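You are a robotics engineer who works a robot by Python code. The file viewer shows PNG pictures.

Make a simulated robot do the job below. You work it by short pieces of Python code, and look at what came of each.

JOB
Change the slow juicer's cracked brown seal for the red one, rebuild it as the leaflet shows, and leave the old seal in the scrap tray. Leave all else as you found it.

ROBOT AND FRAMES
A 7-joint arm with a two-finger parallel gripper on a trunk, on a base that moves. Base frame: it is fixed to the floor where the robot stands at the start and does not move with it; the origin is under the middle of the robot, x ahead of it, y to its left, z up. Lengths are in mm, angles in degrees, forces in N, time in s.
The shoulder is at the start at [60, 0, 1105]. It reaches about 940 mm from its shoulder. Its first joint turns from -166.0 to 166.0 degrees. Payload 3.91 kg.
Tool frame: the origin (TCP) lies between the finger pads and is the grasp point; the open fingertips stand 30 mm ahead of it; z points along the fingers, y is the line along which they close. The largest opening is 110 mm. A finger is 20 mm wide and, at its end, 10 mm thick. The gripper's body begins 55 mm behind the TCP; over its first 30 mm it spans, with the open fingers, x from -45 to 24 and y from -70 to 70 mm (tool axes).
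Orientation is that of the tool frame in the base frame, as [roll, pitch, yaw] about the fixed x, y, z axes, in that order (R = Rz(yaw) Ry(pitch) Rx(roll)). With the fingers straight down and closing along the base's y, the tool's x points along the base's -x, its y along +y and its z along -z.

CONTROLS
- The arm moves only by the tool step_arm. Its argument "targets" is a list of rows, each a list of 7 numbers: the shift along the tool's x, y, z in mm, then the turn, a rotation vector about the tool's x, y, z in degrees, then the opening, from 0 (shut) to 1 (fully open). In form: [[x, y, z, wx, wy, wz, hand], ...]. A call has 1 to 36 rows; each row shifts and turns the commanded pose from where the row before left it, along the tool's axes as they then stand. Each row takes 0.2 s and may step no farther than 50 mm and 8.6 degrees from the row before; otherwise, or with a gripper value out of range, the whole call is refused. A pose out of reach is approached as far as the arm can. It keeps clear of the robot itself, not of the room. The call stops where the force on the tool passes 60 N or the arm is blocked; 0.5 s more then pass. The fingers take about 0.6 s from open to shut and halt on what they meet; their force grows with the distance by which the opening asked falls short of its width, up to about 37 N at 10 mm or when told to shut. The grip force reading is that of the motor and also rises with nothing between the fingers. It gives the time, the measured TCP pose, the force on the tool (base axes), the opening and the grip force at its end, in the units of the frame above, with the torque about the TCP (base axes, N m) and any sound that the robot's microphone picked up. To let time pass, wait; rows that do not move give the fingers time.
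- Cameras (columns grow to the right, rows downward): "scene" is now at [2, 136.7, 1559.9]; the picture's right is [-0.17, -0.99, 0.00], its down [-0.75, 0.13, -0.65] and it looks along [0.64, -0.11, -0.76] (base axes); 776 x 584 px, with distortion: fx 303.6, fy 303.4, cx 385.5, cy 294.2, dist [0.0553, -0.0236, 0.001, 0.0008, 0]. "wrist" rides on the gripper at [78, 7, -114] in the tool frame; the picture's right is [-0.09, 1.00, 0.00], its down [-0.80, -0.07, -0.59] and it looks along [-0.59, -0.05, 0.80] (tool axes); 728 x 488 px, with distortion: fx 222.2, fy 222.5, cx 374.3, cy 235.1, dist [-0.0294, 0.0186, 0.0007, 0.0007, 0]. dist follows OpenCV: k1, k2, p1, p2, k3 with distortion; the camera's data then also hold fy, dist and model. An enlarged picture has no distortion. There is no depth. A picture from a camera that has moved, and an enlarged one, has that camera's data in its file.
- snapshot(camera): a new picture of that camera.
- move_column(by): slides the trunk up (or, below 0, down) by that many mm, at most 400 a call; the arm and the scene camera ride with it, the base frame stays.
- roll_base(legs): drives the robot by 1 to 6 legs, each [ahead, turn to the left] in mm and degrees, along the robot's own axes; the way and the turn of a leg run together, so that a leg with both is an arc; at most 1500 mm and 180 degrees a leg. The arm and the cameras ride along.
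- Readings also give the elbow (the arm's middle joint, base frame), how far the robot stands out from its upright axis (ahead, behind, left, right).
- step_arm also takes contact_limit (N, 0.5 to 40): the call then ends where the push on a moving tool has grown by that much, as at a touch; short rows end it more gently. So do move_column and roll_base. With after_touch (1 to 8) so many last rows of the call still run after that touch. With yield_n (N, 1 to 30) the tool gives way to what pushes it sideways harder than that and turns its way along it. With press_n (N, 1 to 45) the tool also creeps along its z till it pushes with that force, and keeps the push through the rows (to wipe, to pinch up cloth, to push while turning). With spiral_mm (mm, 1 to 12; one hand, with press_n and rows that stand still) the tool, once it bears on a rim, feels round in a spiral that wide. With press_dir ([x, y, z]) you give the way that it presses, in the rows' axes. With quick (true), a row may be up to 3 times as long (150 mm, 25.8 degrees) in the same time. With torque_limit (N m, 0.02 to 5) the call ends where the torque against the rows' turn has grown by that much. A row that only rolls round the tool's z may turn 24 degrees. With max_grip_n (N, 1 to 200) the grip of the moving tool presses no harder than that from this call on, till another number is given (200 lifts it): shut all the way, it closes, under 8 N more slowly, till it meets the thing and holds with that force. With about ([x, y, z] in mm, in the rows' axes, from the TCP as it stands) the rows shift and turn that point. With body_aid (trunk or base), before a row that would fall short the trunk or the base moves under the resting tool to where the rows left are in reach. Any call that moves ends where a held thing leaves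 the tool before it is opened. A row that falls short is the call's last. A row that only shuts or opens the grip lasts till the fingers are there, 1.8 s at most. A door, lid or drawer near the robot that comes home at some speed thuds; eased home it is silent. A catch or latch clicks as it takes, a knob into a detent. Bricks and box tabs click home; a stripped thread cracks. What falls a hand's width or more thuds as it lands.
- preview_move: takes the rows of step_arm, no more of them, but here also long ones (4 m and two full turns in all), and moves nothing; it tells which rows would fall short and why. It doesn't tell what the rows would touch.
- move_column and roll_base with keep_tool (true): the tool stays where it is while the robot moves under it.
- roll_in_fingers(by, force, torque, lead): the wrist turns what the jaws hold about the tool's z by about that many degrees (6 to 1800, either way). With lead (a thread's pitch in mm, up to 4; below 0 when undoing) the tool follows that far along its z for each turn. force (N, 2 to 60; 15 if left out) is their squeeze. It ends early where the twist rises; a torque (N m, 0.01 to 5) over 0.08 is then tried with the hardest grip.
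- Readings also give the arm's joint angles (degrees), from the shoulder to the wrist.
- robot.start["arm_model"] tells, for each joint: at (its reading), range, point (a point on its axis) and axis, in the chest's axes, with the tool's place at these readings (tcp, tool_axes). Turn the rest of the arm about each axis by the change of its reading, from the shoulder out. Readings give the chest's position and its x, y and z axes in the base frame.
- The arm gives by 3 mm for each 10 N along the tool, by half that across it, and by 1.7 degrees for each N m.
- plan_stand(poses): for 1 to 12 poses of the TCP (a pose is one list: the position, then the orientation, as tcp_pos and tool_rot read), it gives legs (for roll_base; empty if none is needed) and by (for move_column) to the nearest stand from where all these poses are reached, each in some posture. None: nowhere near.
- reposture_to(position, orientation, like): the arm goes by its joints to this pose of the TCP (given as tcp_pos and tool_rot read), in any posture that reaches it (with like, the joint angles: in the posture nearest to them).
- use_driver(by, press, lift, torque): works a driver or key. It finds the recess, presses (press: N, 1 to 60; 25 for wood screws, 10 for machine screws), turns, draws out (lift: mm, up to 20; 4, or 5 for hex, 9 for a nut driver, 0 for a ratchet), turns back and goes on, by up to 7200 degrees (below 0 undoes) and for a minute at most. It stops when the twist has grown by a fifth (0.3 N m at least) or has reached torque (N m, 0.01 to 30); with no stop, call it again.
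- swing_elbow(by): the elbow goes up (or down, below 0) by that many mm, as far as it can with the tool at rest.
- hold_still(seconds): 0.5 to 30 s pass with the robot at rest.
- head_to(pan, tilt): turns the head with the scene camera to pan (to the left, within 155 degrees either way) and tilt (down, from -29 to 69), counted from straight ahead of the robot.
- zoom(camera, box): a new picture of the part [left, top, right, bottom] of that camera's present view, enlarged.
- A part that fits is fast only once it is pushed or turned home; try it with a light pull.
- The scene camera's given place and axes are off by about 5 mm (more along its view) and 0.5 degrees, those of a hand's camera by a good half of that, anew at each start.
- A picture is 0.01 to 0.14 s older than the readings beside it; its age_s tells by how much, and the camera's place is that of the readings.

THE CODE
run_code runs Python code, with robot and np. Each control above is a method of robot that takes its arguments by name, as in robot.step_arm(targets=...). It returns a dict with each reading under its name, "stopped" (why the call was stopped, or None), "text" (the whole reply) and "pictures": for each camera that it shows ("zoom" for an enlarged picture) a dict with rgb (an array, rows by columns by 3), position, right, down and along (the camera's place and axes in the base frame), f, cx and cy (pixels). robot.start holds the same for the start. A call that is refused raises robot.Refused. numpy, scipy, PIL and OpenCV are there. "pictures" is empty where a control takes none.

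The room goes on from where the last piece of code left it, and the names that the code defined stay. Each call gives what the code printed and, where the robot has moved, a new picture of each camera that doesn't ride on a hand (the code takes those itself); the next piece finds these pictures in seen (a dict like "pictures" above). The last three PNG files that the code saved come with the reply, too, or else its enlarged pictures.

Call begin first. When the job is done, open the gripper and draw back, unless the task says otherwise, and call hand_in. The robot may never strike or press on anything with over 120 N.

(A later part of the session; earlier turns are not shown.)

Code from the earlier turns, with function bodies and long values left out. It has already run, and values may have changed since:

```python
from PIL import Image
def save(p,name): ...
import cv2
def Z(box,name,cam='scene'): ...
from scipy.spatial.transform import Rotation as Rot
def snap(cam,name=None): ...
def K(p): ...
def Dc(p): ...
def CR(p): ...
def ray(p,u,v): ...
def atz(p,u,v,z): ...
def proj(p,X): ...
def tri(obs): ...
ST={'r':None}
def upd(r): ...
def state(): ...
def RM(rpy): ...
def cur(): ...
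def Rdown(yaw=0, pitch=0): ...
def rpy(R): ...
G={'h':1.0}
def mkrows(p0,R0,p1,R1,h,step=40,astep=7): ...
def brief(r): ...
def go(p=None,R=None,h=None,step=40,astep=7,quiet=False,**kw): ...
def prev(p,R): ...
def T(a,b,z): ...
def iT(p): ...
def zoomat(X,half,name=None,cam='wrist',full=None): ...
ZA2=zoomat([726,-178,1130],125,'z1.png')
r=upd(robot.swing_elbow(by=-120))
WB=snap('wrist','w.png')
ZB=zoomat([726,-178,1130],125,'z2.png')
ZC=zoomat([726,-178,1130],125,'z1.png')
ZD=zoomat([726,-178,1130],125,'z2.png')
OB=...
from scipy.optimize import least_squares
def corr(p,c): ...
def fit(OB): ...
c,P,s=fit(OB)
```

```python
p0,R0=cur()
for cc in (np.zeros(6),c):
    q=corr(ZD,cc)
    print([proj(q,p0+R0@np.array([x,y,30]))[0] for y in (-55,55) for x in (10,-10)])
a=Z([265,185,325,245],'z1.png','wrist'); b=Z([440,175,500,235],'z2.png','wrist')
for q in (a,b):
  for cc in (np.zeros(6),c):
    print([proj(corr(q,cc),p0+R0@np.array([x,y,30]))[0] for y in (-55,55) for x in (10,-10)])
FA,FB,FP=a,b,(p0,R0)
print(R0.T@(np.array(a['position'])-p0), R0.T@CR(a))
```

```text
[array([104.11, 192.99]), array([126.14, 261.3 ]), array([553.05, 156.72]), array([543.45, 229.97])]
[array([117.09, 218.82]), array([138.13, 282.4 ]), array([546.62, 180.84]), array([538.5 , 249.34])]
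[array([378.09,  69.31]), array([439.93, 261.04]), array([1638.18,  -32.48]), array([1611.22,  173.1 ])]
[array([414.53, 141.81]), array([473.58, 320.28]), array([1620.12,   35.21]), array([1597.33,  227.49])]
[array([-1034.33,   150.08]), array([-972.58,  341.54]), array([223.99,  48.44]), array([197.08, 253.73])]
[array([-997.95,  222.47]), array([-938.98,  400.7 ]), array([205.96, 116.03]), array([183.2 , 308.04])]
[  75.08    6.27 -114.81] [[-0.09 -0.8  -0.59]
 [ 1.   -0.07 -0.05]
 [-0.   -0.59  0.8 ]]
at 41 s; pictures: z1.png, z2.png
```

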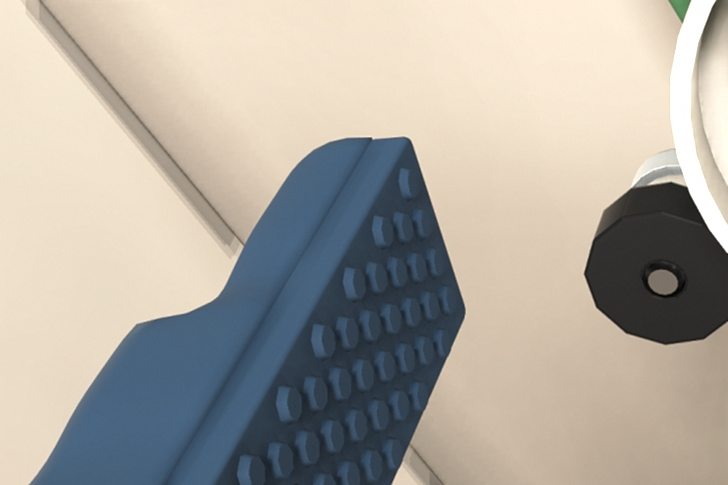

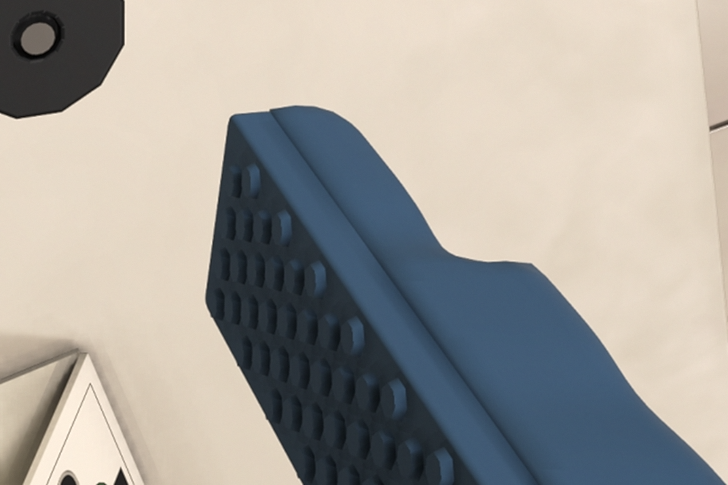

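```python
brief(ST['r']); brief(state())
p0,R0=cur(); w=snap('wrist')
print(R0.T@(np.array(w['position'])-p0), np.array(w['position']),np.array(FA['position']),np.array(ZD['position']))
print(w['position'].tolist(),w['right'].tolist(),w['down'].tolist(),w['along'].tolist())
print(robot.snapshot(camera='wrist').keys())
for q in (FA,FB):
  for cc in (np.zeros(6),c):
    print([proj(corr(q,cc),p0+R0@np.array([x,y,30]))[0] for y in (-55,55) for x in (10,-10)])
```

```text
t 40.8 p [725.6, -271.6, 1299.0] r [-179.9, 0.0, -97.1] F [0.3, 0.2, -0.6] T [-0.02, 0.04, 0.01] gap 110.1 0.0 stop None ["joints allow a turn about the tool's z of: [310.0, -60.0]"]
t 41.3 p [725.6, -271.5, 1298.9] r [-179.9, -0.1, -97.2] F [0.6, -0.7, 0.3] T [-0.02, -0.04, 0.01] gap 110.1 0.1 stop None ['mean force: [-0.39, -0.17, 0.15]']
[  75.79    6.98 -113.48] [ 709.  -345.6 1412.5] [ 709.9 -345.3 1413.8] [ 709.9 -345.3 1413.8]
[709.0, -345.6, 1412.5] [-0.9773, 0.2116, -0.0048] [0.1675, 0.7873, 0.5935] [0.1294, 0.5791, -0.8048]
dict_keys(['stopped', 'text', 'taken', 'pictures'])
[array([378.53,  68.37]), array([440.06, 259.95]), array([1638.05,  -31.31]), array([1610.64,  173.84])]
[array([414.92, 140.88]), array([473.68, 319.21]), array([1620.03,   36.25]), array([1596.8 ,  228.13])]
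[array([-1033.9 ,   149.14]), array([-972.45,  340.46]), array([223.87,  49.6 ]), array([196.5 , 254.47])]
[array([-997.55,  221.55]), array([-938.88,  399.63]), array([205.87, 117.07]), array([182.67, 308.68])]
at 41 s; pictures: scene
```

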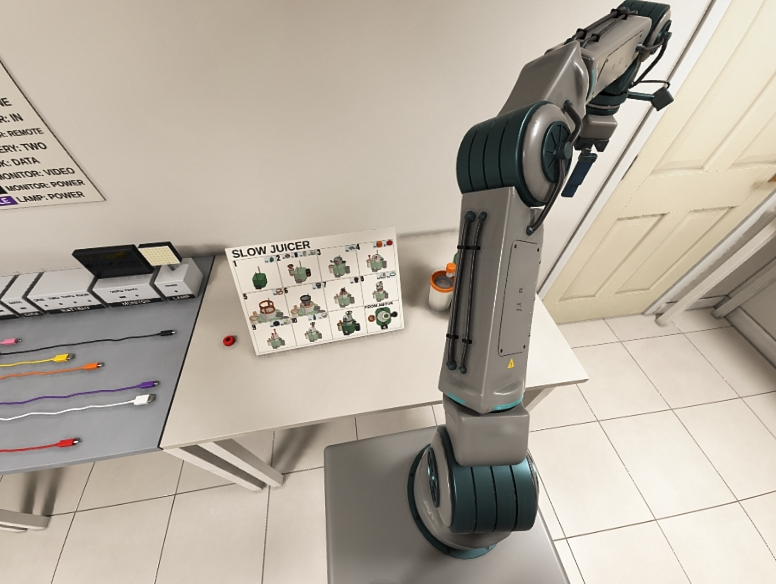

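```python
for i in range(6):
    if i<3: state()
    else: go(cur()[0]+[0,0,3],quiet=True)
    p0,R0=cur(); w=snap('wrist')
    print(p0,ST['r']['tool_rot'],R0.T@(np.array(w['position'])-p0), np.degrees(Rot.from_matrix(R0.T@CR(w)).as_rotvec()))
print(robot.snapshot(camera='wrist')['text'])
```

```text
[ 725.7 -271.5 1298.9] [-179.9, -0.1, -97.2] [  75.79    6.98 -113.48] [-27.48 -30.27  91.43]
[ 725.7 -271.6 1298.9] [-179.9, -0.1, -97.2] [  75.7     7.   -113.48] [-27.48 -30.28  91.44]
[ 725.7 -271.6 1298.9] [-179.9, -0.1, -97.2] [  75.7     7.   -113.48] [-27.48 -30.28  91.44]
[ 728.  -270.6 1303.3] [-179.9, -0.1, -97.2] [  78.14    8.   -114.38] [-27.48 -30.17  91.42]
[ 727.9 -271.2 1304.7] [-180.0, -0.1, -97.2] [  76.67    8.48 -114.87] [-27.49 -30.25  91.41]
[ 727.7 -269.8 1310.7] [-179.9, -0.1, -97.2] [  76.64    7.28 -113.18] [-27.43 -30.27  91.46]
taken
at 45 s; pictures: scene
```

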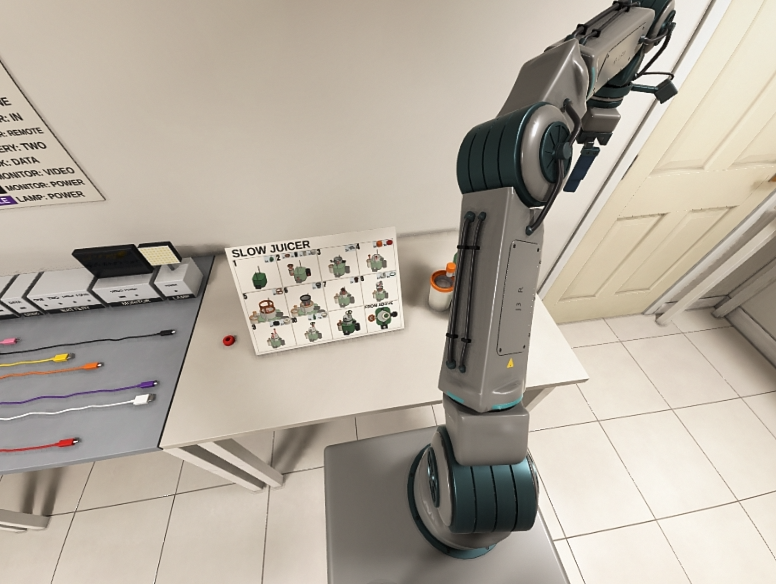

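```python
ref=None;L=[]
for i in range(7):
    r=upd(robot.step_arm(targets=[[0,0,-20,0,0,0,1],[0,0,20,0,0,0,1]] if i%2 else [[15,10,0,0,0,0,1],[-15,-10,0,0,0,0,1]]))
    z=robot.zoom(camera='wrist',box=[280,150,400,230])['pictures']['zoom']
    g=cv2.cvtColor(np.asarray(z['rgb']).astype(np.uint8),cv2.COLOR_RGB2GRAY).astype(np.float32)[:,200:]
    if ref is None: ref=g
    sh,_=cv2.phaseCorrelate(ref,g)
    print(r['tcp_pos'],r['tool_rot'],z['position'],np.array(sh)*300/z['f'],r['chest position'])
    L.append(r['tcp_pos']+list(z['position']))
print(np.mean(L,0),np.std(L,0))
```

```text
[725.9, -269.3, 1308.8] [-179.9, -0.1, -97.2] [ 709.8 -345.7 1424.5] [0. 0.] [135.6, -72.0, 1159.7]
[725.9, -268.5, 1308.4] [-179.9, 0.0, -97.2] [ 708.9 -345.7 1423.2] [-0.2 -0.9] [135.6, -71.7, 1159.8]
[726.8, -270.4, 1308.0] [-179.9, -0.1, -97.2] [ 708.9 -345.2 1422.9] [0.32 0.26] [135.6, -72.0, 1159.9]
[726.2, -271.1, 1310.1] [-179.9, 0.0, -97.2] [ 709.  -345.2 1424.2] [ 0.08 -0.37] [135.7, -71.8, 1159.9]
[727.5, -271.0, 1309.1] [-179.9, -0.1, -97.2] [ 710.8 -347.1 1421.9] [0.63 0.35] [135.7, -72.0, 1159.9]
[726.4, -269.8, 1309.8] [-179.9, -0.1, -97.2] [ 710.8 -346.1 1424.5] [ 0.87 -1.28] [135.6, -71.7, 1159.9]
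[726.5, -271.9, 1309.8] [-179.9, -0.1, -97.2] [ 709.  -346.7 1425. ] [0.72 0.5 ] [133.8, -72.8, 1161.3]
[ 726.46 -270.29 1309.14  709.6  -345.96 1423.74] [0.52 1.08 0.73 0.81 0.67 1.02]
at 51 s; pictures: scene, 084_zoom.png, 086_zoom.png, 088_zoom.png
```

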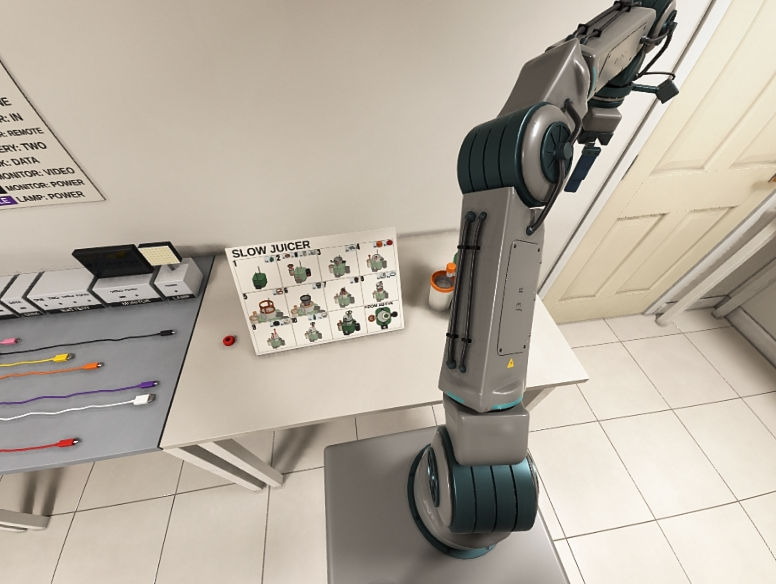

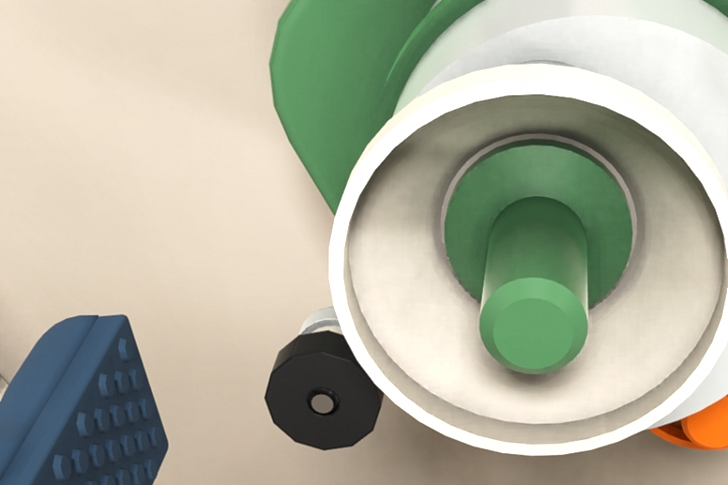

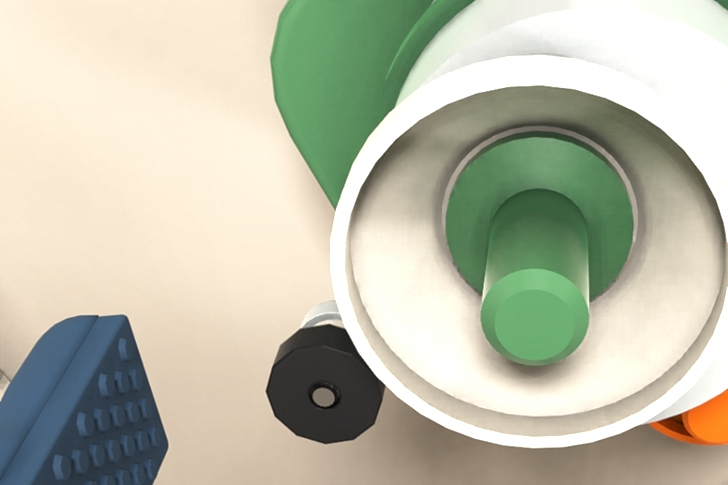

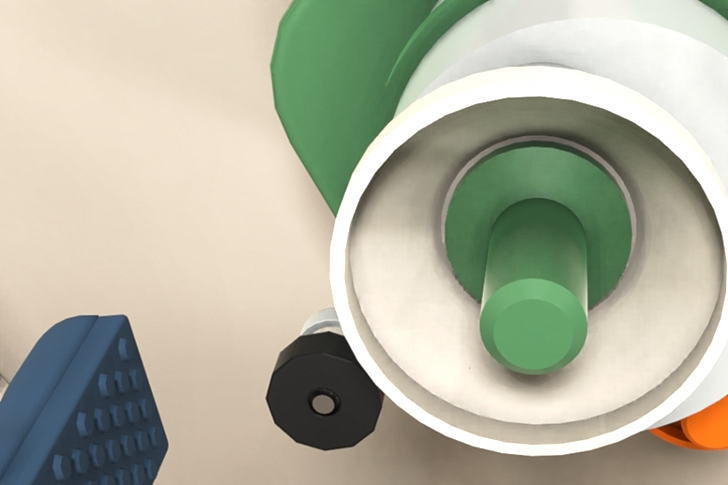

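```python
EST={'p':np.mean(L,0)[:3].copy(),'R':cur()[1],'n':5}
def cur(): return EST['p'].copy(),EST['R'].copy()
def meas(r=None):
    r=r or ST['r']; return np.array(r['tcp_pos'],float),RM(r['tool_rot'])
def fuse(r,p=None,R=None,reset=False,loaded=False):
    pm,Rm=meas(r)
    if reset or p is None or (np.linalg.norm(pm-p)>4.5 and not loaded):
        EST.update(p=pm,R=Rm,n=1); return
    if loaded: EST.update(p=p,R=R); return
    EST['n']=min(EST['n']+1,6); g=1/EST['n']
    EST['p']=p+g*(pm-p); EST['R']=R@Rot.from_rotvec(max(g,.4)*Rot.from_matrix(R.T@Rm).as_rotvec()).as_matrix()
def go(p=None,R=None,h=None,step=40,astep=7,quiet=False,settle=0,loaded=False,**kw):
    p0,R0=cur()
    p1=p0 if p is None else np.array(p,float); R1=R0 if R is None else R
    if h is not None: G['h']=h
    rows=mkrows(p0,R0,p1,R1,G['h'],step,astep)+[[0,0,0,0,0,0,G['h']]]*settle
    bad=False
    for i in range(0,len(rows),36):
        r=upd(robot.step_arm(targets=rows[i:i+36],**kw))
        if r['stopped'] or 'out of reach' in r['text']: bad=True;break
    fuse(r,p1,R1,reset=bad or any(k in kw for k in('press_n','yield_n')),loaded=loaded)
    if not quiet: brief(r)
    return r
def brief(r):
    extra=[l for l in r['text'].split('\n') if not any(l.startswith(k) for k in ('time_s','tcp_pos','tool_rot','force:','wrist_torque','finger_','joint angles','elbow','trunk travel','robot x','stands out','chest','head pan','joints allow'))]
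    print('t',r['time_s'],'T',np.round(iT(np.array(r['tcp_pos'])),1),'r',r['tool_rot'],'F',r['force'],'M',r['wrist_torque'],'gap',r['finger_gap'],r['finger_force'],'stop',r['stopped'],extra if extra else '')
def grip(gap,**kw):
    return go(h=max(0,min(1,gap/110.)),loaded=True,**kw)
go(T(520,-200,1300),Rdown(13,0))
FG={}
for i,g in enumerate((70,30,0)):
    r=grip(g,settle=3)
    FG[g]=(Z([310,175,440,262],f'z{i+1}.png','wrist'),r['finger_gap'],cur())
```

```text
t 53.5 T [ 520.7 -201.8 1299.6] r [-180.0, 0.2, -166.9] F [0.4, -0.3, -0.6] M [-0.01, 0.03, -0.02] gap 110.1 0.0 stop None 
t 54.7 T [ 520.3 -201.4 1299.8] r [-179.9, 0.2, -166.7] F [0.1, -0.3, 0.0] M [0.01, 0.03, -0.01] gap 69.9 0.1 stop None ['mean force: [-0.05, -0.21, -0.15]']
t 55.9 T [ 520.4 -201.3 1299.7] r [-179.9, 0.2, -166.7] F [-0.4, 0.1, -0.8] M [-0.01, -0.02, -0.02] gap 29.9 0.1 stop None ['mean force: [-0.06, -0.22, 0.0]']
t 57.1 T [ 520.1 -200.3 1299. ] r [-179.8, 0.2, -166.7] F [0.0, 0.2, 0.1] M [0.0, -0.04, 0.02] gap 0.1 29.1 stop None ['mean force: [0.17, -0.31, -0.19]']
at 57 s; pictures: scene, z1.png, z2.png, z3.png
```

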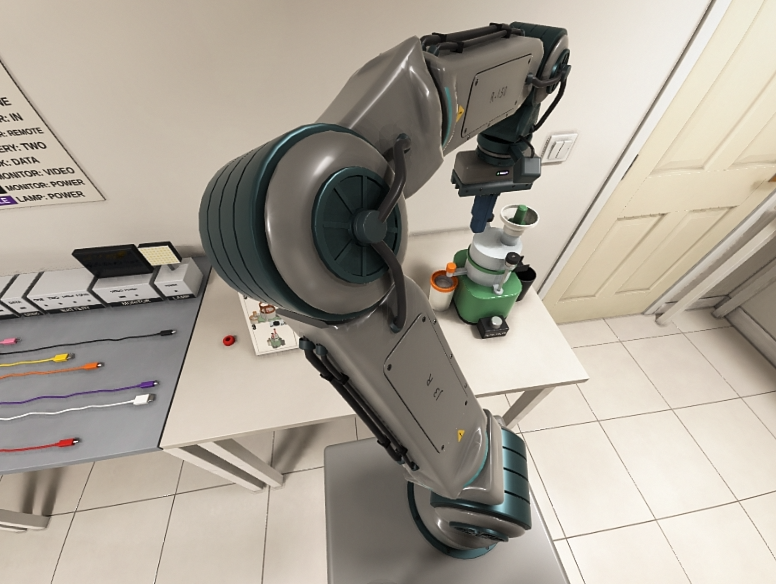

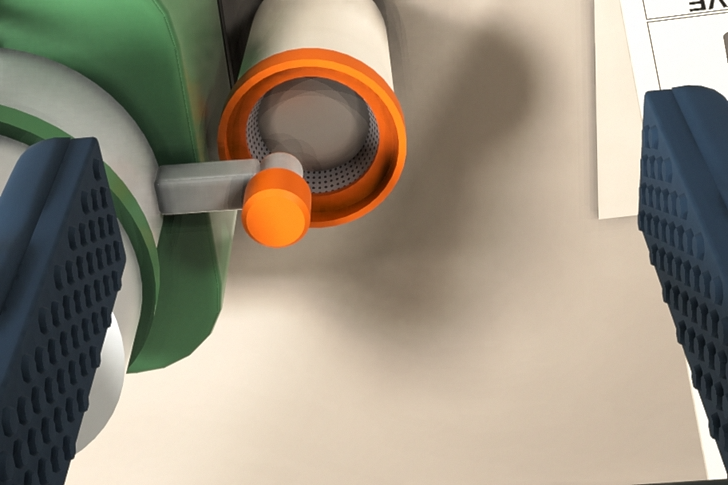

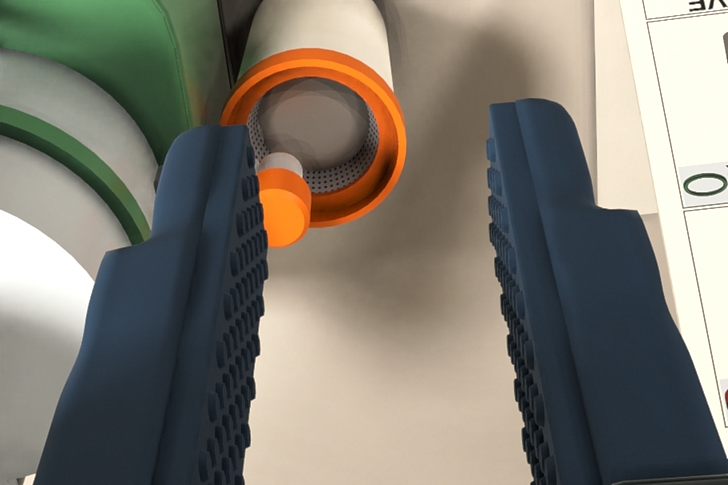

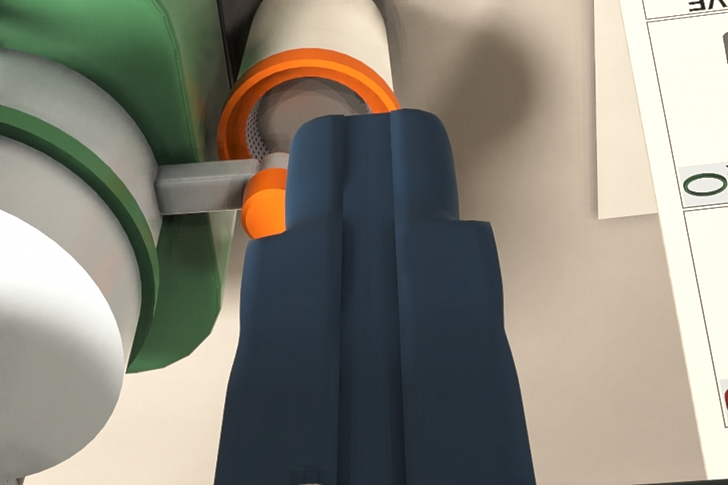

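```python
MP=np.array([78.,7.,-114.]); MR=Rot.from_rotvec(np.radians([-27.48,-30.25,91.43])).as_matrix()
CAL={'c':c.copy(),'fs':1.0}
def fusecam(q):
    q=dict(q); p0,R0=cur(); pe=p0+R0@MP; pr=np.array(q['position'])
    w=0.7 if np.linalg.norm(pe-pr)<4.5 else 0
    q['position']=w*pe+(1-w)*pr; q['tool']=(p0,R0); return q
def cal(q,c=None,fs=None):
    q=corr(q,CAL['c'] if c is None else c); fs=CAL['fs'] if fs is None else fs
    q['f']=q['f']*fs
    if 'fy' in q: q['fy']=q['fy']*fs
    return q
def wz(X,half,name=None,raw=False):
    w=cal(fusecam(snap('wrist'))); q=fusecam(zoomat(X,half,name,full=w))
    return q if raw else cal(q)
def blob(q,X,rad=14):
    u,v=proj(cal(q),X)[0]; g=np.asarray(q['rgb']).astype(float).mean(2)
    u0,v0=int(u),int(v); n=45
    if min(u0,v0)<n or u0>728-n or v0>485-n: return None
    s=g[v0-n:v0+n,u0-n:u0+n]
    ctr=s[n-rad:n+rad,n-rad:n+rad]; th=(np.percentile(ctr,90)+np.percentile(ctr,5))/2
    nl,lab,st,ce=cv2.connectedComponentsWithStats((s>th).astype(np.uint8))
    best=None
    for i in range(1,nl):
        d=np.hypot(*(ce[i]-n))
        if 40<st[i,4]<1500 and d<25 and (best is None or d<best[0]): best=(d,ce[i]+[u0-n,v0-n],st[i,4])
    return best
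grip(110)
views=[(600,-300,1250,13,0),(700,-300,1260,-10,-15),(660,-260,1270,-70,-10),(660,-340,1330,-30,0),(640,-440,1270,80,-10),(620,-400,1270,45,0),(590,-355,1230,13,0),(720,-355,1290,13,-10)]
OB2={'studN':[],'studF':[]}; tiles=[]
for a,b,z_,yw,pt in views:
    go(T(a,b,z_),Rdown(yw,pt),settle=2,quiet=True)
    for k in OB2:
        q=wz(P[k],60,raw=True); bb=blob(q,P[k])
        u,v=proj(cal(q),P[k])[0]
        im=np.asarray(q['rgb']).astype(np.uint8).copy()
        if bb is not None: cv2.drawMarker(im,(int(bb[1][0]),int(bb[1][1])),(255,0,0),cv2.MARKER_CROSS,8,1)
        im=np.pad(im,((90,90),(90,90),(0,0))); u=int(np.clip(u,0,727));v=int(np.clip(v,0,484))
        tiles.append(im[v:v+180,u:u+180])
        OB2[k].append((q,bb)); print(k,None if bb is None else (bb[1],bb[2],round(bb[0],1)))
Image.fromarray(np.vstack([np.hstack(tiles[i*4:i*4+4]) for i in range(4)])).save('t.png')
```

```text
t 58.1 T [ 520.3 -200.1 1298.8] r [-179.8, 0.2, -166.7] F [0.6, 0.4, -0.2] M [0.03, 0.01, -0.02] gap 109.8 0.0 stop None ['mean force: [-0.06, 0.03, -0.3]']
studN (array([368.64, 245.67]), np.int32(803), np.float64(3.5))
studF (array([369.02, 245.19]), np.int32(312), np.float64(3.7))
studN (array([356.62, 227.97]), np.int32(850), np.float64(21.7))
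studF (array([363.79, 235.16]), np.int32(481), np.float64(12.5))
studN (array([372.4 , 244.08]), np.int32(459), np.float64(4.5))
studF (array([373.16, 240.58]), np.int32(424), np.float64(7.6))
studN (array([378.7 , 246.11]), np.int32(634), np.float64(8.8))
studF (array([373.96, 246.55]), np.int32(355), np.float64(7.0))
studN (array([359.04, 242.17]), np.int32(522), np.float64(4.8))
studF (array([362.41, 241.01]), np.int32(367), np.float64(5.9))
studN (array([364.52, 238.53]), np.int32(718), np.float64(7.6))
studF None
studN (array([366.08, 244.82]), np.int32(841), np.float64(3.3))
studF None
studN (array([368.83, 233.41]), np.int32(1041), np.float64(11.6))
studF (array([365.25, 240.66]), np.int32(479), np.float64(6.4))
at 75 s; pictures: scene, t.png
```

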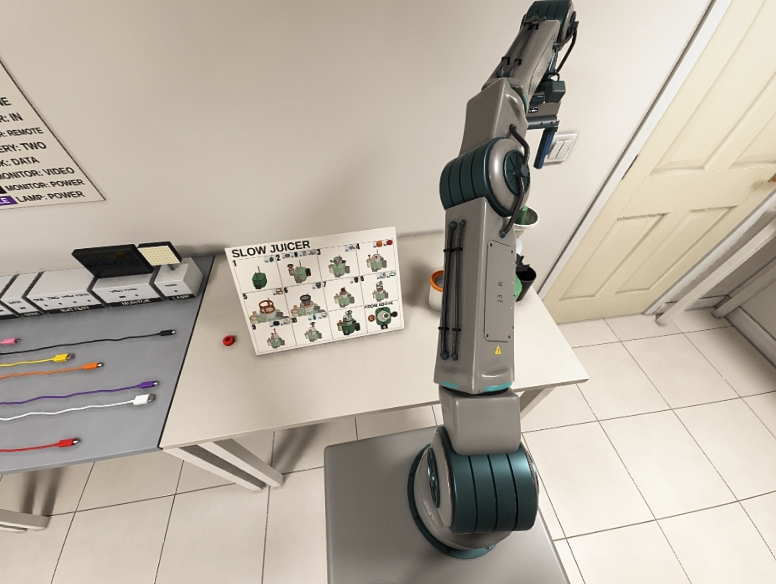

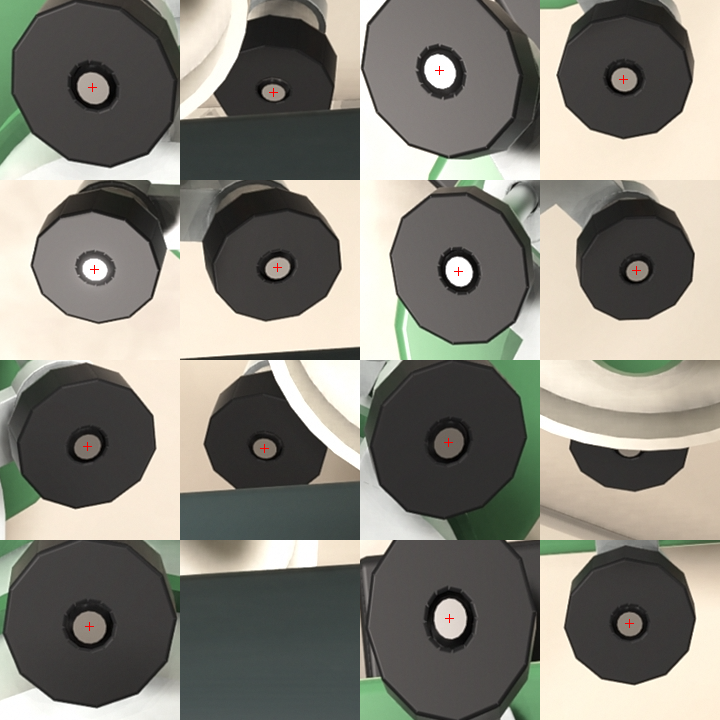

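```python
OBB={k:list(v) for k,v in OB.items()}
for k in OB2:
    OBB[k]+= [(q,b[1][0],b[1][1]) for q,b in OB2[k] if b is not None]
def toolcam(q):
    q=dict(q); q['position']=MP.copy(); q['right'],q['down'],q['along']=MR.T; return q
# finger features in tool frame: (pic,u,v,side,gap,type)
FF=[(FG[70][0],72,138,-1,70,0),(FG[70][0],671,88,1,70,0),(FG[30][0],221,125,-1,30,0),(FG[30][0],515,101,1,30,0),(FA,373,138,-1,110,0),(FB,270,109,1,110,0),
(FG[70][0],97,138,-1,70,1),(FG[70][0],645,92,1,70,1),(FG[30][0],247,125,-1,30,1),(FG[30][0],490,104,1,30,1),(FA,410,138,-1,110,1),(FB,231,115,1,110,1),
(FG[70][0],125,257,-1,70,2),(FG[70][0],638,222,1,70,2),(FA,465,312,-1,110,2),(FB,206,301,1,110,2)]
def fit2(OB,usef=True):
    keys=list(OB); X0=np.concatenate([tri(OB[k])[0] for k in keys])
    def f(x):
        c=x[:6]; fs=x[6]; t0,t1,hw,zt=x[7:11]; out=[]
        for i,k in enumerate(keys):
            X=x[11+3*i:14+3*i]
            for p,u,v in OB[k]:
                o,d=ray(cal(p,c,fs),u,v); out+=list(np.cross(X-o,d)/0.8)
        if usef:
          for p,u,v,sd,g,ty in FF:
            X=np.array([hw if ty<2 else -hw,sd*(g/2+(t0 if ty==0 else t1)),zt])
            o,d=ray(cal(toolcam(p),c,fs),u,v); out+=list(np.cross(X-o,d)/0.4)
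        return np.array(out+list(c[:3]/5)+list(c[3:]/0.4)+[(fs-1)/0.01,(t0-4)/2,(t1-1)/2,(hw-9.7)/1,(zt-29.7)/1])
    s=least_squares(f,np.r_[np.zeros(6),1,4,1,10,30,X0]); return s.x[:11],{k:s.x[11+3*i:14+3*i] for i,k in enumerate(keys)},s
for uf in (False,True):
    x,P,s=fit2(OBB,uf); print(np.round(x,3).tolist(),s.cost)
    for k,o in OBB.items():
        X,res=tri([(cal(p,x[:6],x[6]),u,v) for p,u,v in o]); print(k,X,iT(X),res)
CAL.update(c=x[:6],fs=x[6])
```

```text
[-0.95, -0.276, -6.983, 0.015, -0.154, 0.317, 0.99, 4.0, 1.0, 9.7, 29.7] 28.89314842280799
studN [ 658.53 -211.69 1113.55] [ 592.79 -356.47 1113.55] [1.68, 0.68, 0.21, 1.47, 0.82, 1.81, 0.92, 1.28, 0.41, 1.13, 0.28, 0.28]
studF [ 820.65 -176.17 1113.91] [ 758.73 -358.91 1113.91] [1.13, 0.5, 1.38, 1.23, 0.8, 1.93, 0.86, 1.08, 0.82, 0.72]
push [ 746.09 -225.82 1190.9 ] [ 674.81 -390.22 1190.9 ] [1.48, 1.28, 1.06]
orange [ 716.11  -85.53 1015.03] [ 677.66 -246.8  1015.03] [0.26, 1.08, 0.87]
knob [ 612.58 -220.92  906.9 ] [ 545.94 -354.96  906.9 ] [0.76, 0.59, 0.9]
[-1.401, -0.685, -3.191, 0.118, -0.076, 0.248, 0.986, 4.371, 1.049, 9.671, 29.271] 32.26948770146662
studN [ 658.94 -211.78 1111.9 ] [ 593.17 -356.66 1111.9 ] [1.69, 0.73, 0.15, 1.63, 1.04, 1.82, 0.62, 1.08, 0.34, 0.97, 0.17, 0.43]
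studF [ 820.5  -176.12 1112.02] [ 758.6  -358.83 1112.02] [1.18, 0.49, 1.53, 1.19, 0.99, 2.03, 0.8, 0.98, 0.8, 0.81]
push [ 746.24 -225.67 1189.23] [ 674.99 -390.11 1189.23] [1.65, 1.44, 1.2]
orange [ 715.88  -85.74 1013.39] [ 677.39 -246.94 1013.39] [0.17, 1.13, 0.97]
knob [ 612.55 -221.1   904.51] [ 545.88 -355.13  904.51] [0.74, 0.5, 0.88]
at 75 s; pictures: none, as the robot has not moved
```

```python
SN,SF=P['studN'].copy(),P['studF'].copy(); JC=(SN+SF)/2; JC[2]=0
u1=(SF-SN);u1[2]=0;u1/=np.linalg.norm(u1);u2=np.array([-u1[1],u1[0],0]); JY=np.degrees(np.arctan2(u1[1],u1[0]))
def J(a,b,z): return JC+a*u1+b*u2+np.array([0,0,z])
def iJ(p): p=np.array(p,float)-JC; return np.array([p@u1,p@u2,p[2]])
print(JC,JY,iJ(P['push']))
go(J(-130,30,1300),Rdown(JY,0),quiet=True)
prev(J(-170,110,1130),Rdown(JY-35,45))
```

```text
[ 739.72 -193.95    0.  ] 12.446944430502516 [  -0.47  -32.37 1189.23]
would fall short: row 3 (row 3: joint 4 at its end (1 is at the shoulder); short by 23.0 mm and 6.0 degrees; the last pose is in reach with the trunk moved by -100.0 mm; with body_aid the robot looks for a place from which the rows are in reach)
at 77 s; pictures: scene
```

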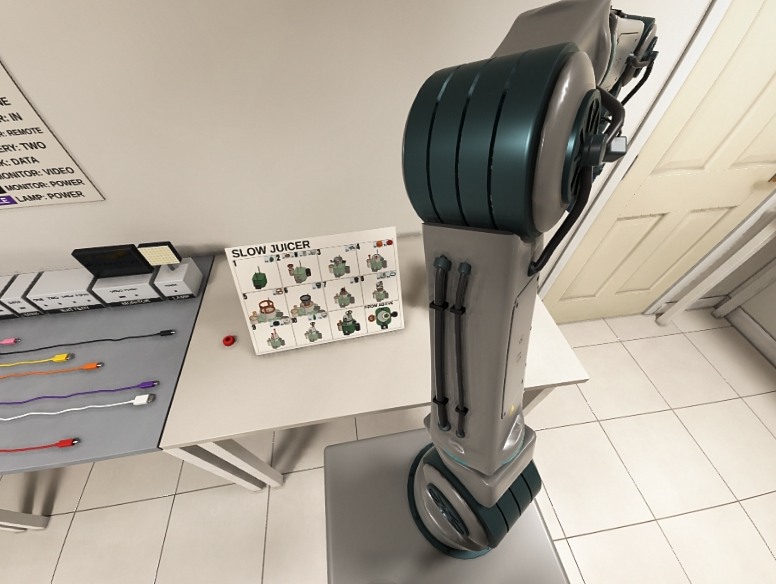

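```python
tp,tR=J(-185,-70,1120),Rdown(JY+22,48)
go(J(-185,-70,1280),quiet=True)
prev(tp,tR)
go(tp,tR,settle=2)
V1=cal(fusecam(snap('wrist','w.png')))
V2=wz(J(-20,-10,1090),130,'z1.png')
V3=wz(J(-83,0,1095),60,'z2.png')
```

```text
every row is in reach
t 79.9 T [ 490.4 -426.3 1117.2] r [-179.8, 48.0, -145.6] F [0.2, -1.3, 0.0] M [0.03, 0.03, 0.01] gap 109.8 0.0 stop None ['mean force: [-0.09, -0.06, 0.15]']
at 80 s; pictures: scene, w.png, z1.png, z2.png
```

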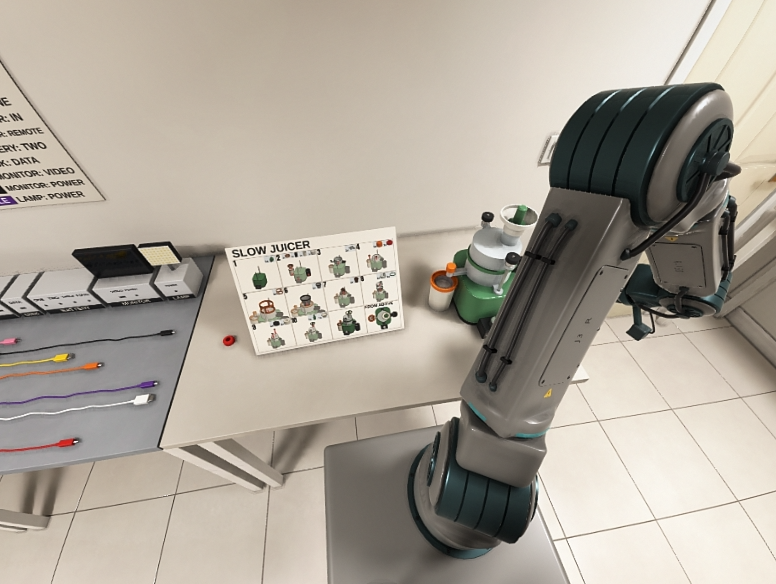

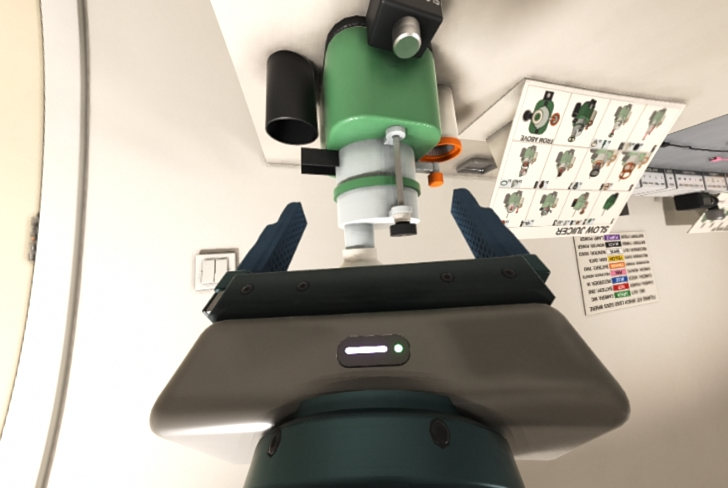

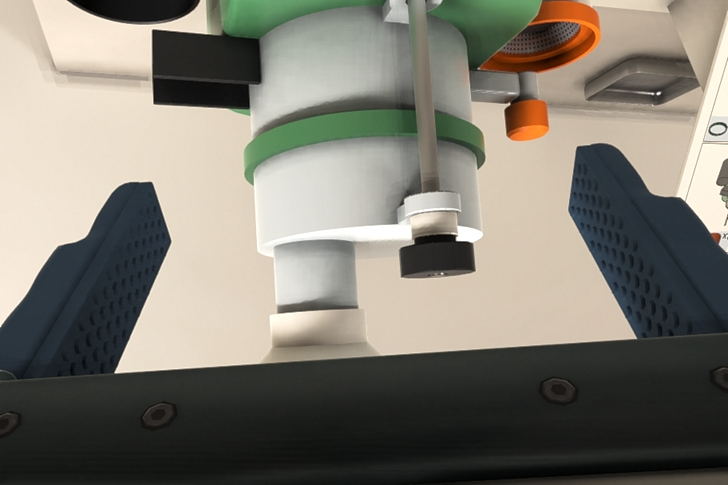

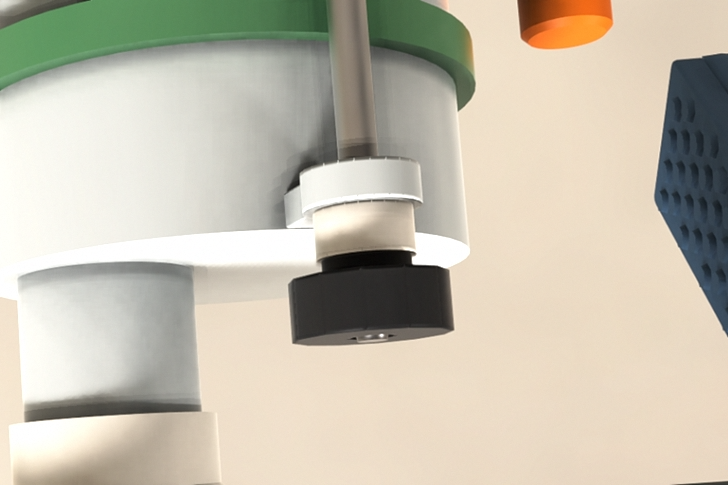

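```python
def sil(q,u,v,C):
    o,d=ray(q,u,v); t=((np.array(C)[:2]-o[:2])@d[:2])/(d[:2]@d[:2]); X=o+t*d
    return np.round([np.linalg.norm(X[:2]-np.array(C)[:2]),X[2]],1)
def cyl(q,u,v,C,r,far=False):
    o,d=ray(q,u,v); oc=o[:2]-np.array(C)[:2]; a=d[:2]@d[:2]; b=oc@d[:2]; cc=oc@oc-r*r
    t=(-b+(1 if far else -1)*np.sqrt(max(0,b*b-a*cc)))/a; return round((o+t*d)[2],1)
print('nut',[sil(V3,*uv,SN) for uv in [(289,283),(450,270),(292,343),(454,329)]])
print('nutneck',[sil(V3,*uv,SN) for uv in [(322,260),(412,255)]])
print('spacer',[sil(V3,*uv,SN) for uv in [(313,212),(414,205),(316,260),(416,252)]])
print('ear',[sil(V3,*uv,SN) for uv in [(299,172),(420,165),(302,209),(422,202)]])
print('stud',[sil(V3,*uv,SN) for uv in [(333,100),(374,100)]])
print('lid',[sil(V2,*uv,JC) for uv in [(258,252),(482,236),(253,186),(478,171)]])
print('ring',[sil(V2,*uv,JC) for uv in [(244,156),(245,177),(484,142),(485,162)]])
print('bowl',[sil(V2,*uv,JC) for uv in [(250,140),(471,120),(467,50)]])
CH=J(0,-32.4,0)
print('chute',[sil(V2,*uv,CH) for uv in [(274,248),(355,243),(277,312),(357,307)]])
print('funnel',[sil(V2,*uv,CH) for uv in [(270,316),(365,310),(272,345),(367,340)]])
print('funnel top',[sil(cal(ZB),*uv,CH) for uv in [(176,300),(357,300)]],[sil(cal(ZD),*uv,CH) for uv in [(209,205),(422,205)]])
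print('push',[sil(cal(ZD),*uv,CH) for uv in [(281,232),(335,232),(284,195),(332,195),(269,187),(353,187)]])
def circ(im,q,C,r,z,col=(255,0,0)):
    a=np.linspace(0,2*np.pi,73); X=np.c_[C[0]+r*np.cos(a),C[1]+r*np.sin(a),np.full(73,z)]
    cv2.polylines(im,[np.round(proj(q,X)*16).astype(np.int32)],False,col,1,cv2.LINE_AA,4)
def over(q,L,name):
    im=np.ascontiguousarray(np.asarray(q['rgb']).astype(np.uint8)).copy()
    for l in L: circ(im,q,*l)
    Image.fromarray(im).save(name)
go(J(-185,-70,1200),Rdown(JY+22,48),settle=2)
V4=wz(J(0,-32,1150),100,'z1.png')
```

```text
nut [array([  16.4, 1101.3]), array([  15.6, 1101.5]), array([  16.7, 1113.4]), array([  15.4, 1113.2])]
nutneck [array([   9.4, 1097.1]), array([   8.5, 1097.7])]
spacer [array([  10.5, 1087.2]), array([   9.7, 1087.7]), array([  10.6, 1097. ]), array([   9.3, 1097.2])]
ear [array([  12.7, 1078.8]), array([  11.5, 1079.7]), array([  12.7, 1086.4]), array([  11.3, 1087.3])]
stud [array([   4.7, 1064.5]), array([   3.5, 1065.4])]
lid [array([  62.8, 1088.4]), array([  61.6, 1088.4]), array([  63.7, 1051.5]), array([  62.5, 1052.4])]
ring [array([  67.8, 1034.7]), array([  67.8, 1046.6]), array([  67.1, 1037. ]), array([  66.7, 1048.1])]
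bowl [array([  64. , 1025.4]), array([  61.2, 1023.3]), array([ 62.4, 983.1])]
chute [array([  22.2, 1087.3]), array([  21.9, 1087.2]), array([  22.5, 1122. ]), array([  20.7, 1122.1])]
funnel [array([  26.3, 1123.9]), array([  24.9, 1124. ]), array([  26.1, 1139.4]), array([  24.8, 1140.2])]
funnel top [array([  43.8, 1177.4]), array([  44.4, 1159.2])] [array([  40.3, 1193.1]), array([  48.7, 1193. ])]
push [array([  10. , 1189.6]), array([  12.3, 1187.5]), array([  10.6, 1155.7]), array([  11.2, 1152.7]), array([  17.9, 1151.8]), array([  21.1, 1148.1])]
t 81.1 T [ 490.2 -426.7 1200.7] r [-179.8, 47.9, -145.6] F [0.1, -0.2, -0.6] M [-0.01, 0.02, 0.01] gap 109.8 0.1 stop None ['mean force: [-0.38, 0.33, 0.75]']
at 81 s; pictures: scene, z1.png
```

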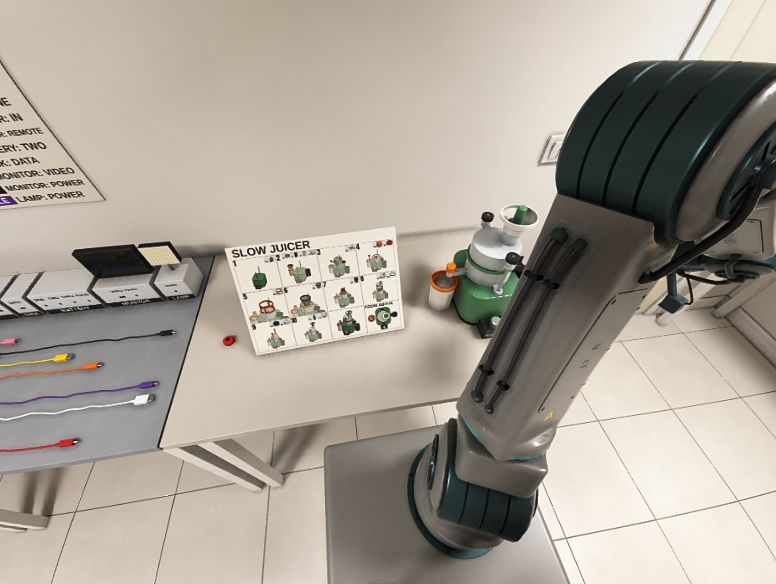

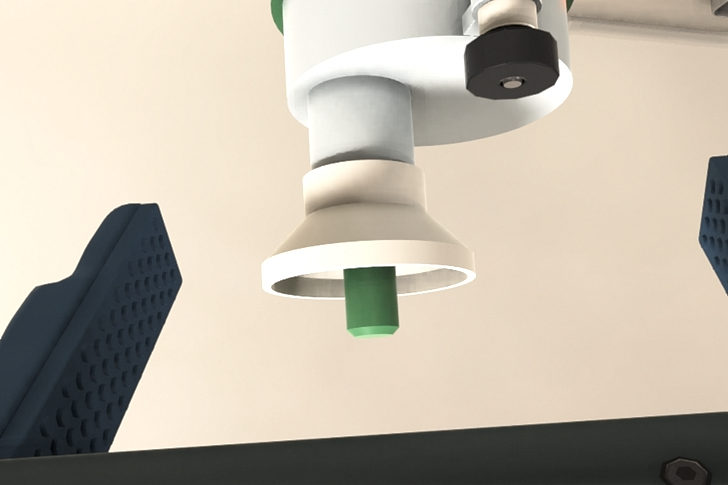

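```python
print('funnel',[sil(V4,*uv,CH) for uv in [(303,180),(424,175),(305,215),(426,210),(262,265),(474,255),(262,287),(475,276)]])
print('push',[sil(V4,*uv,CH) for uv in [(346,329),(398,326),(344,280),(396,280)]])
go(J(-185,-70,1280),Rdown(JY,0),quiet=True)
go(T(520,110,1150),Rdown(13,15),settle=2)
w=snap('wrist'); LW=w
Image.fromarray(np.asarray(w['rgb'])[::-1,::-1].astype(np.uint8)).save('w.png')
```

```text
funnel [array([  24.9, 1120.5]), array([  26.5, 1121. ]), array([  24.9, 1135.6]), array([  26.3, 1136.3]), array([  43.5, 1156.6]), array([  45.1, 1157.5]), array([  43.9, 1165.7]), array([  44.8, 1166.4])]
push [array([  10.5, 1184.6]), array([  11.2, 1184.7]), array([  10.2, 1163.9]), array([  11.6, 1165.2])]
t 86.8 T [ 519.6  113.7 1150. ] r [179.9, 15.1, -167.0] F [-0.5, 0.1, -0.1] M [-0.02, 0.02, -0.01] gap 109.8 0.0 stop None ['mean force: [0.0, 0.67, 0.0]']
at 87 s; pictures: scene, w.png
```

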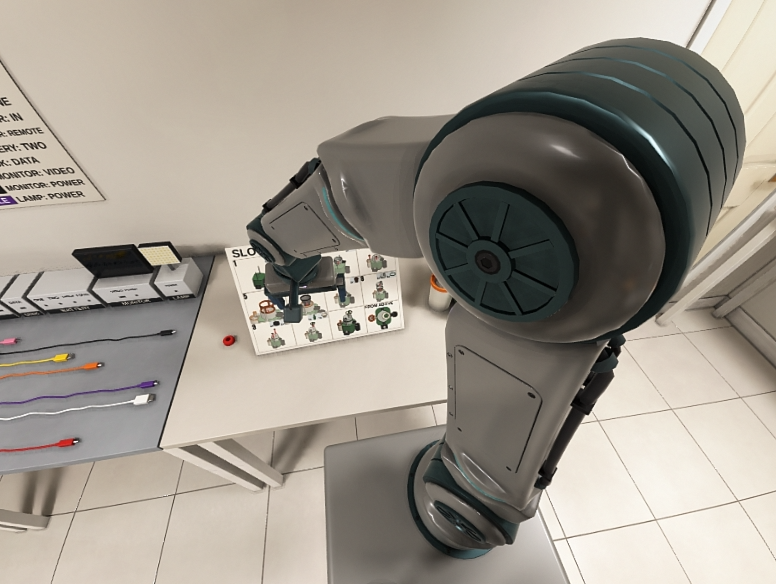

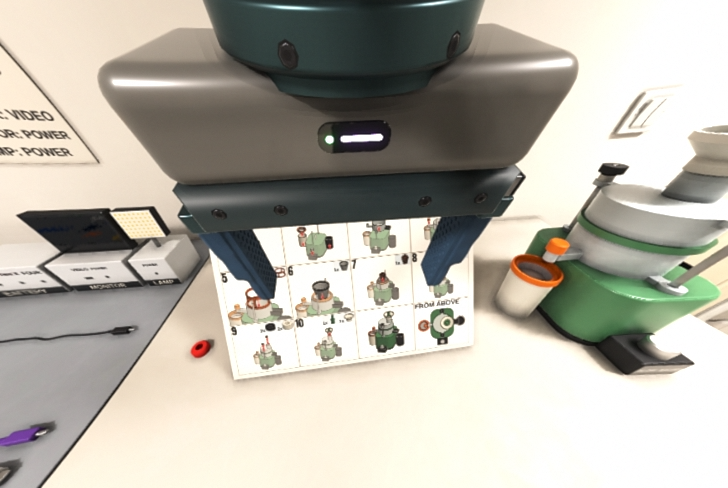

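```python
def flip(q,name): Image.fromarray(np.asarray(q['rgb'])[::-1,::-1].astype(np.uint8)).save(name)
go(T(590,130,1040),Rdown(13,18),settle=2)
w=snap('wrist'); flip(w,'w.png')
q=robot.zoom(camera='wrist',box=[330,60,510,180])['pictures']['zoom']; flip(q,'z1.png')
q=robot.zoom(camera='wrist',box=[290,140,470,260])['pictures']['zoom']; flip(q,'z2.png')
```

```text
t 88.3 T [ 590.6  130.6 1039.5] r [-179.9, 17.9, -167.0] F [-0.4, 0.3, 0.0] M [-0.03, 0.01, -0.04] gap 109.8 0.0 stop None ['mean force: [0.39, -0.05, -0.04]']
at 88 s; pictures: scene, w.png, z1.png, z2.png
```

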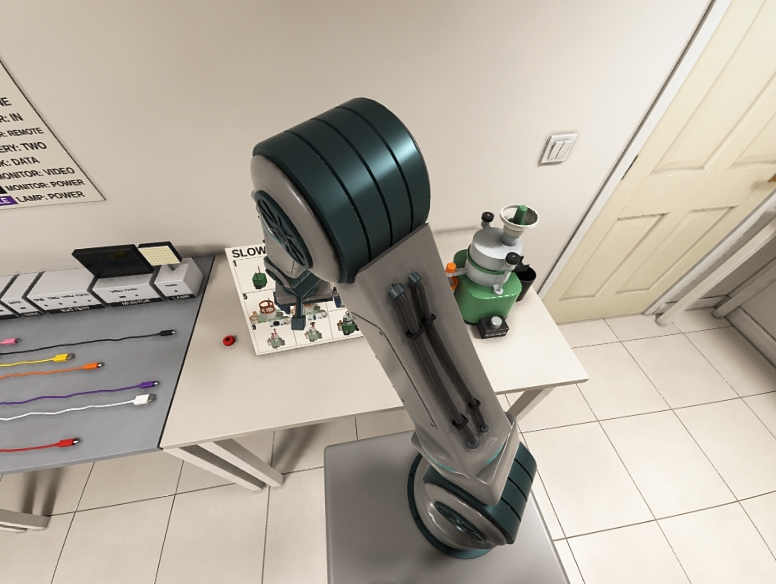

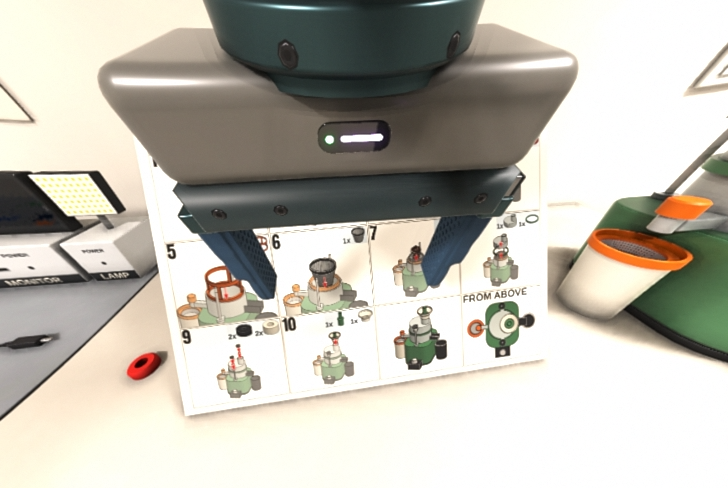

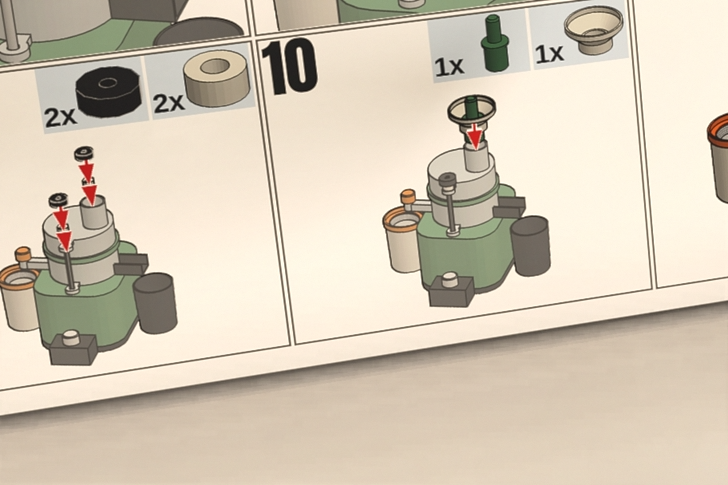

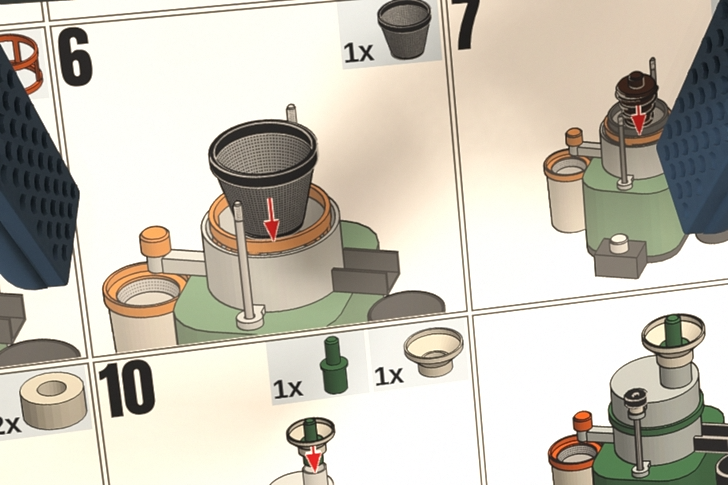

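```python
go(T(600,-10,1130),Rdown(13,25),settle=2)
w=snap('wrist'); flip(w,'w.png')
q=robot.zoom(camera='wrist',box=[300,100,450,200])['pictures']['zoom']; flip(q,'z1.png')
go(T(620,-10,1190),Rdown(13,25),settle=2)
q=robot.zoom(camera='wrist',box=[300,130,450,230])['pictures']['zoom']; flip(q,'z2.png')
```

```text
t 89.8 T [ 597.3   -9.1 1131.2] r [-179.9, 24.8, -166.8] F [0.2, 0.0, 0.0] M [-0.03, -0.01, -0.01] gap 109.8 0.2 stop None ['mean force: [-0.05, -0.43, 0.53]']
t 90.7 T [ 619.7  -10.3 1190.7] r [-179.9, 24.8, -166.8] F [0.0, 0.1, -0.4] M [0.02, 0.04, -0.02] gap 109.8 0.0 stop None ['mean force: [-0.25, 0.22, 0.16]']
at 91 s; pictures: scene, w.png, z1.png, z2.png
```

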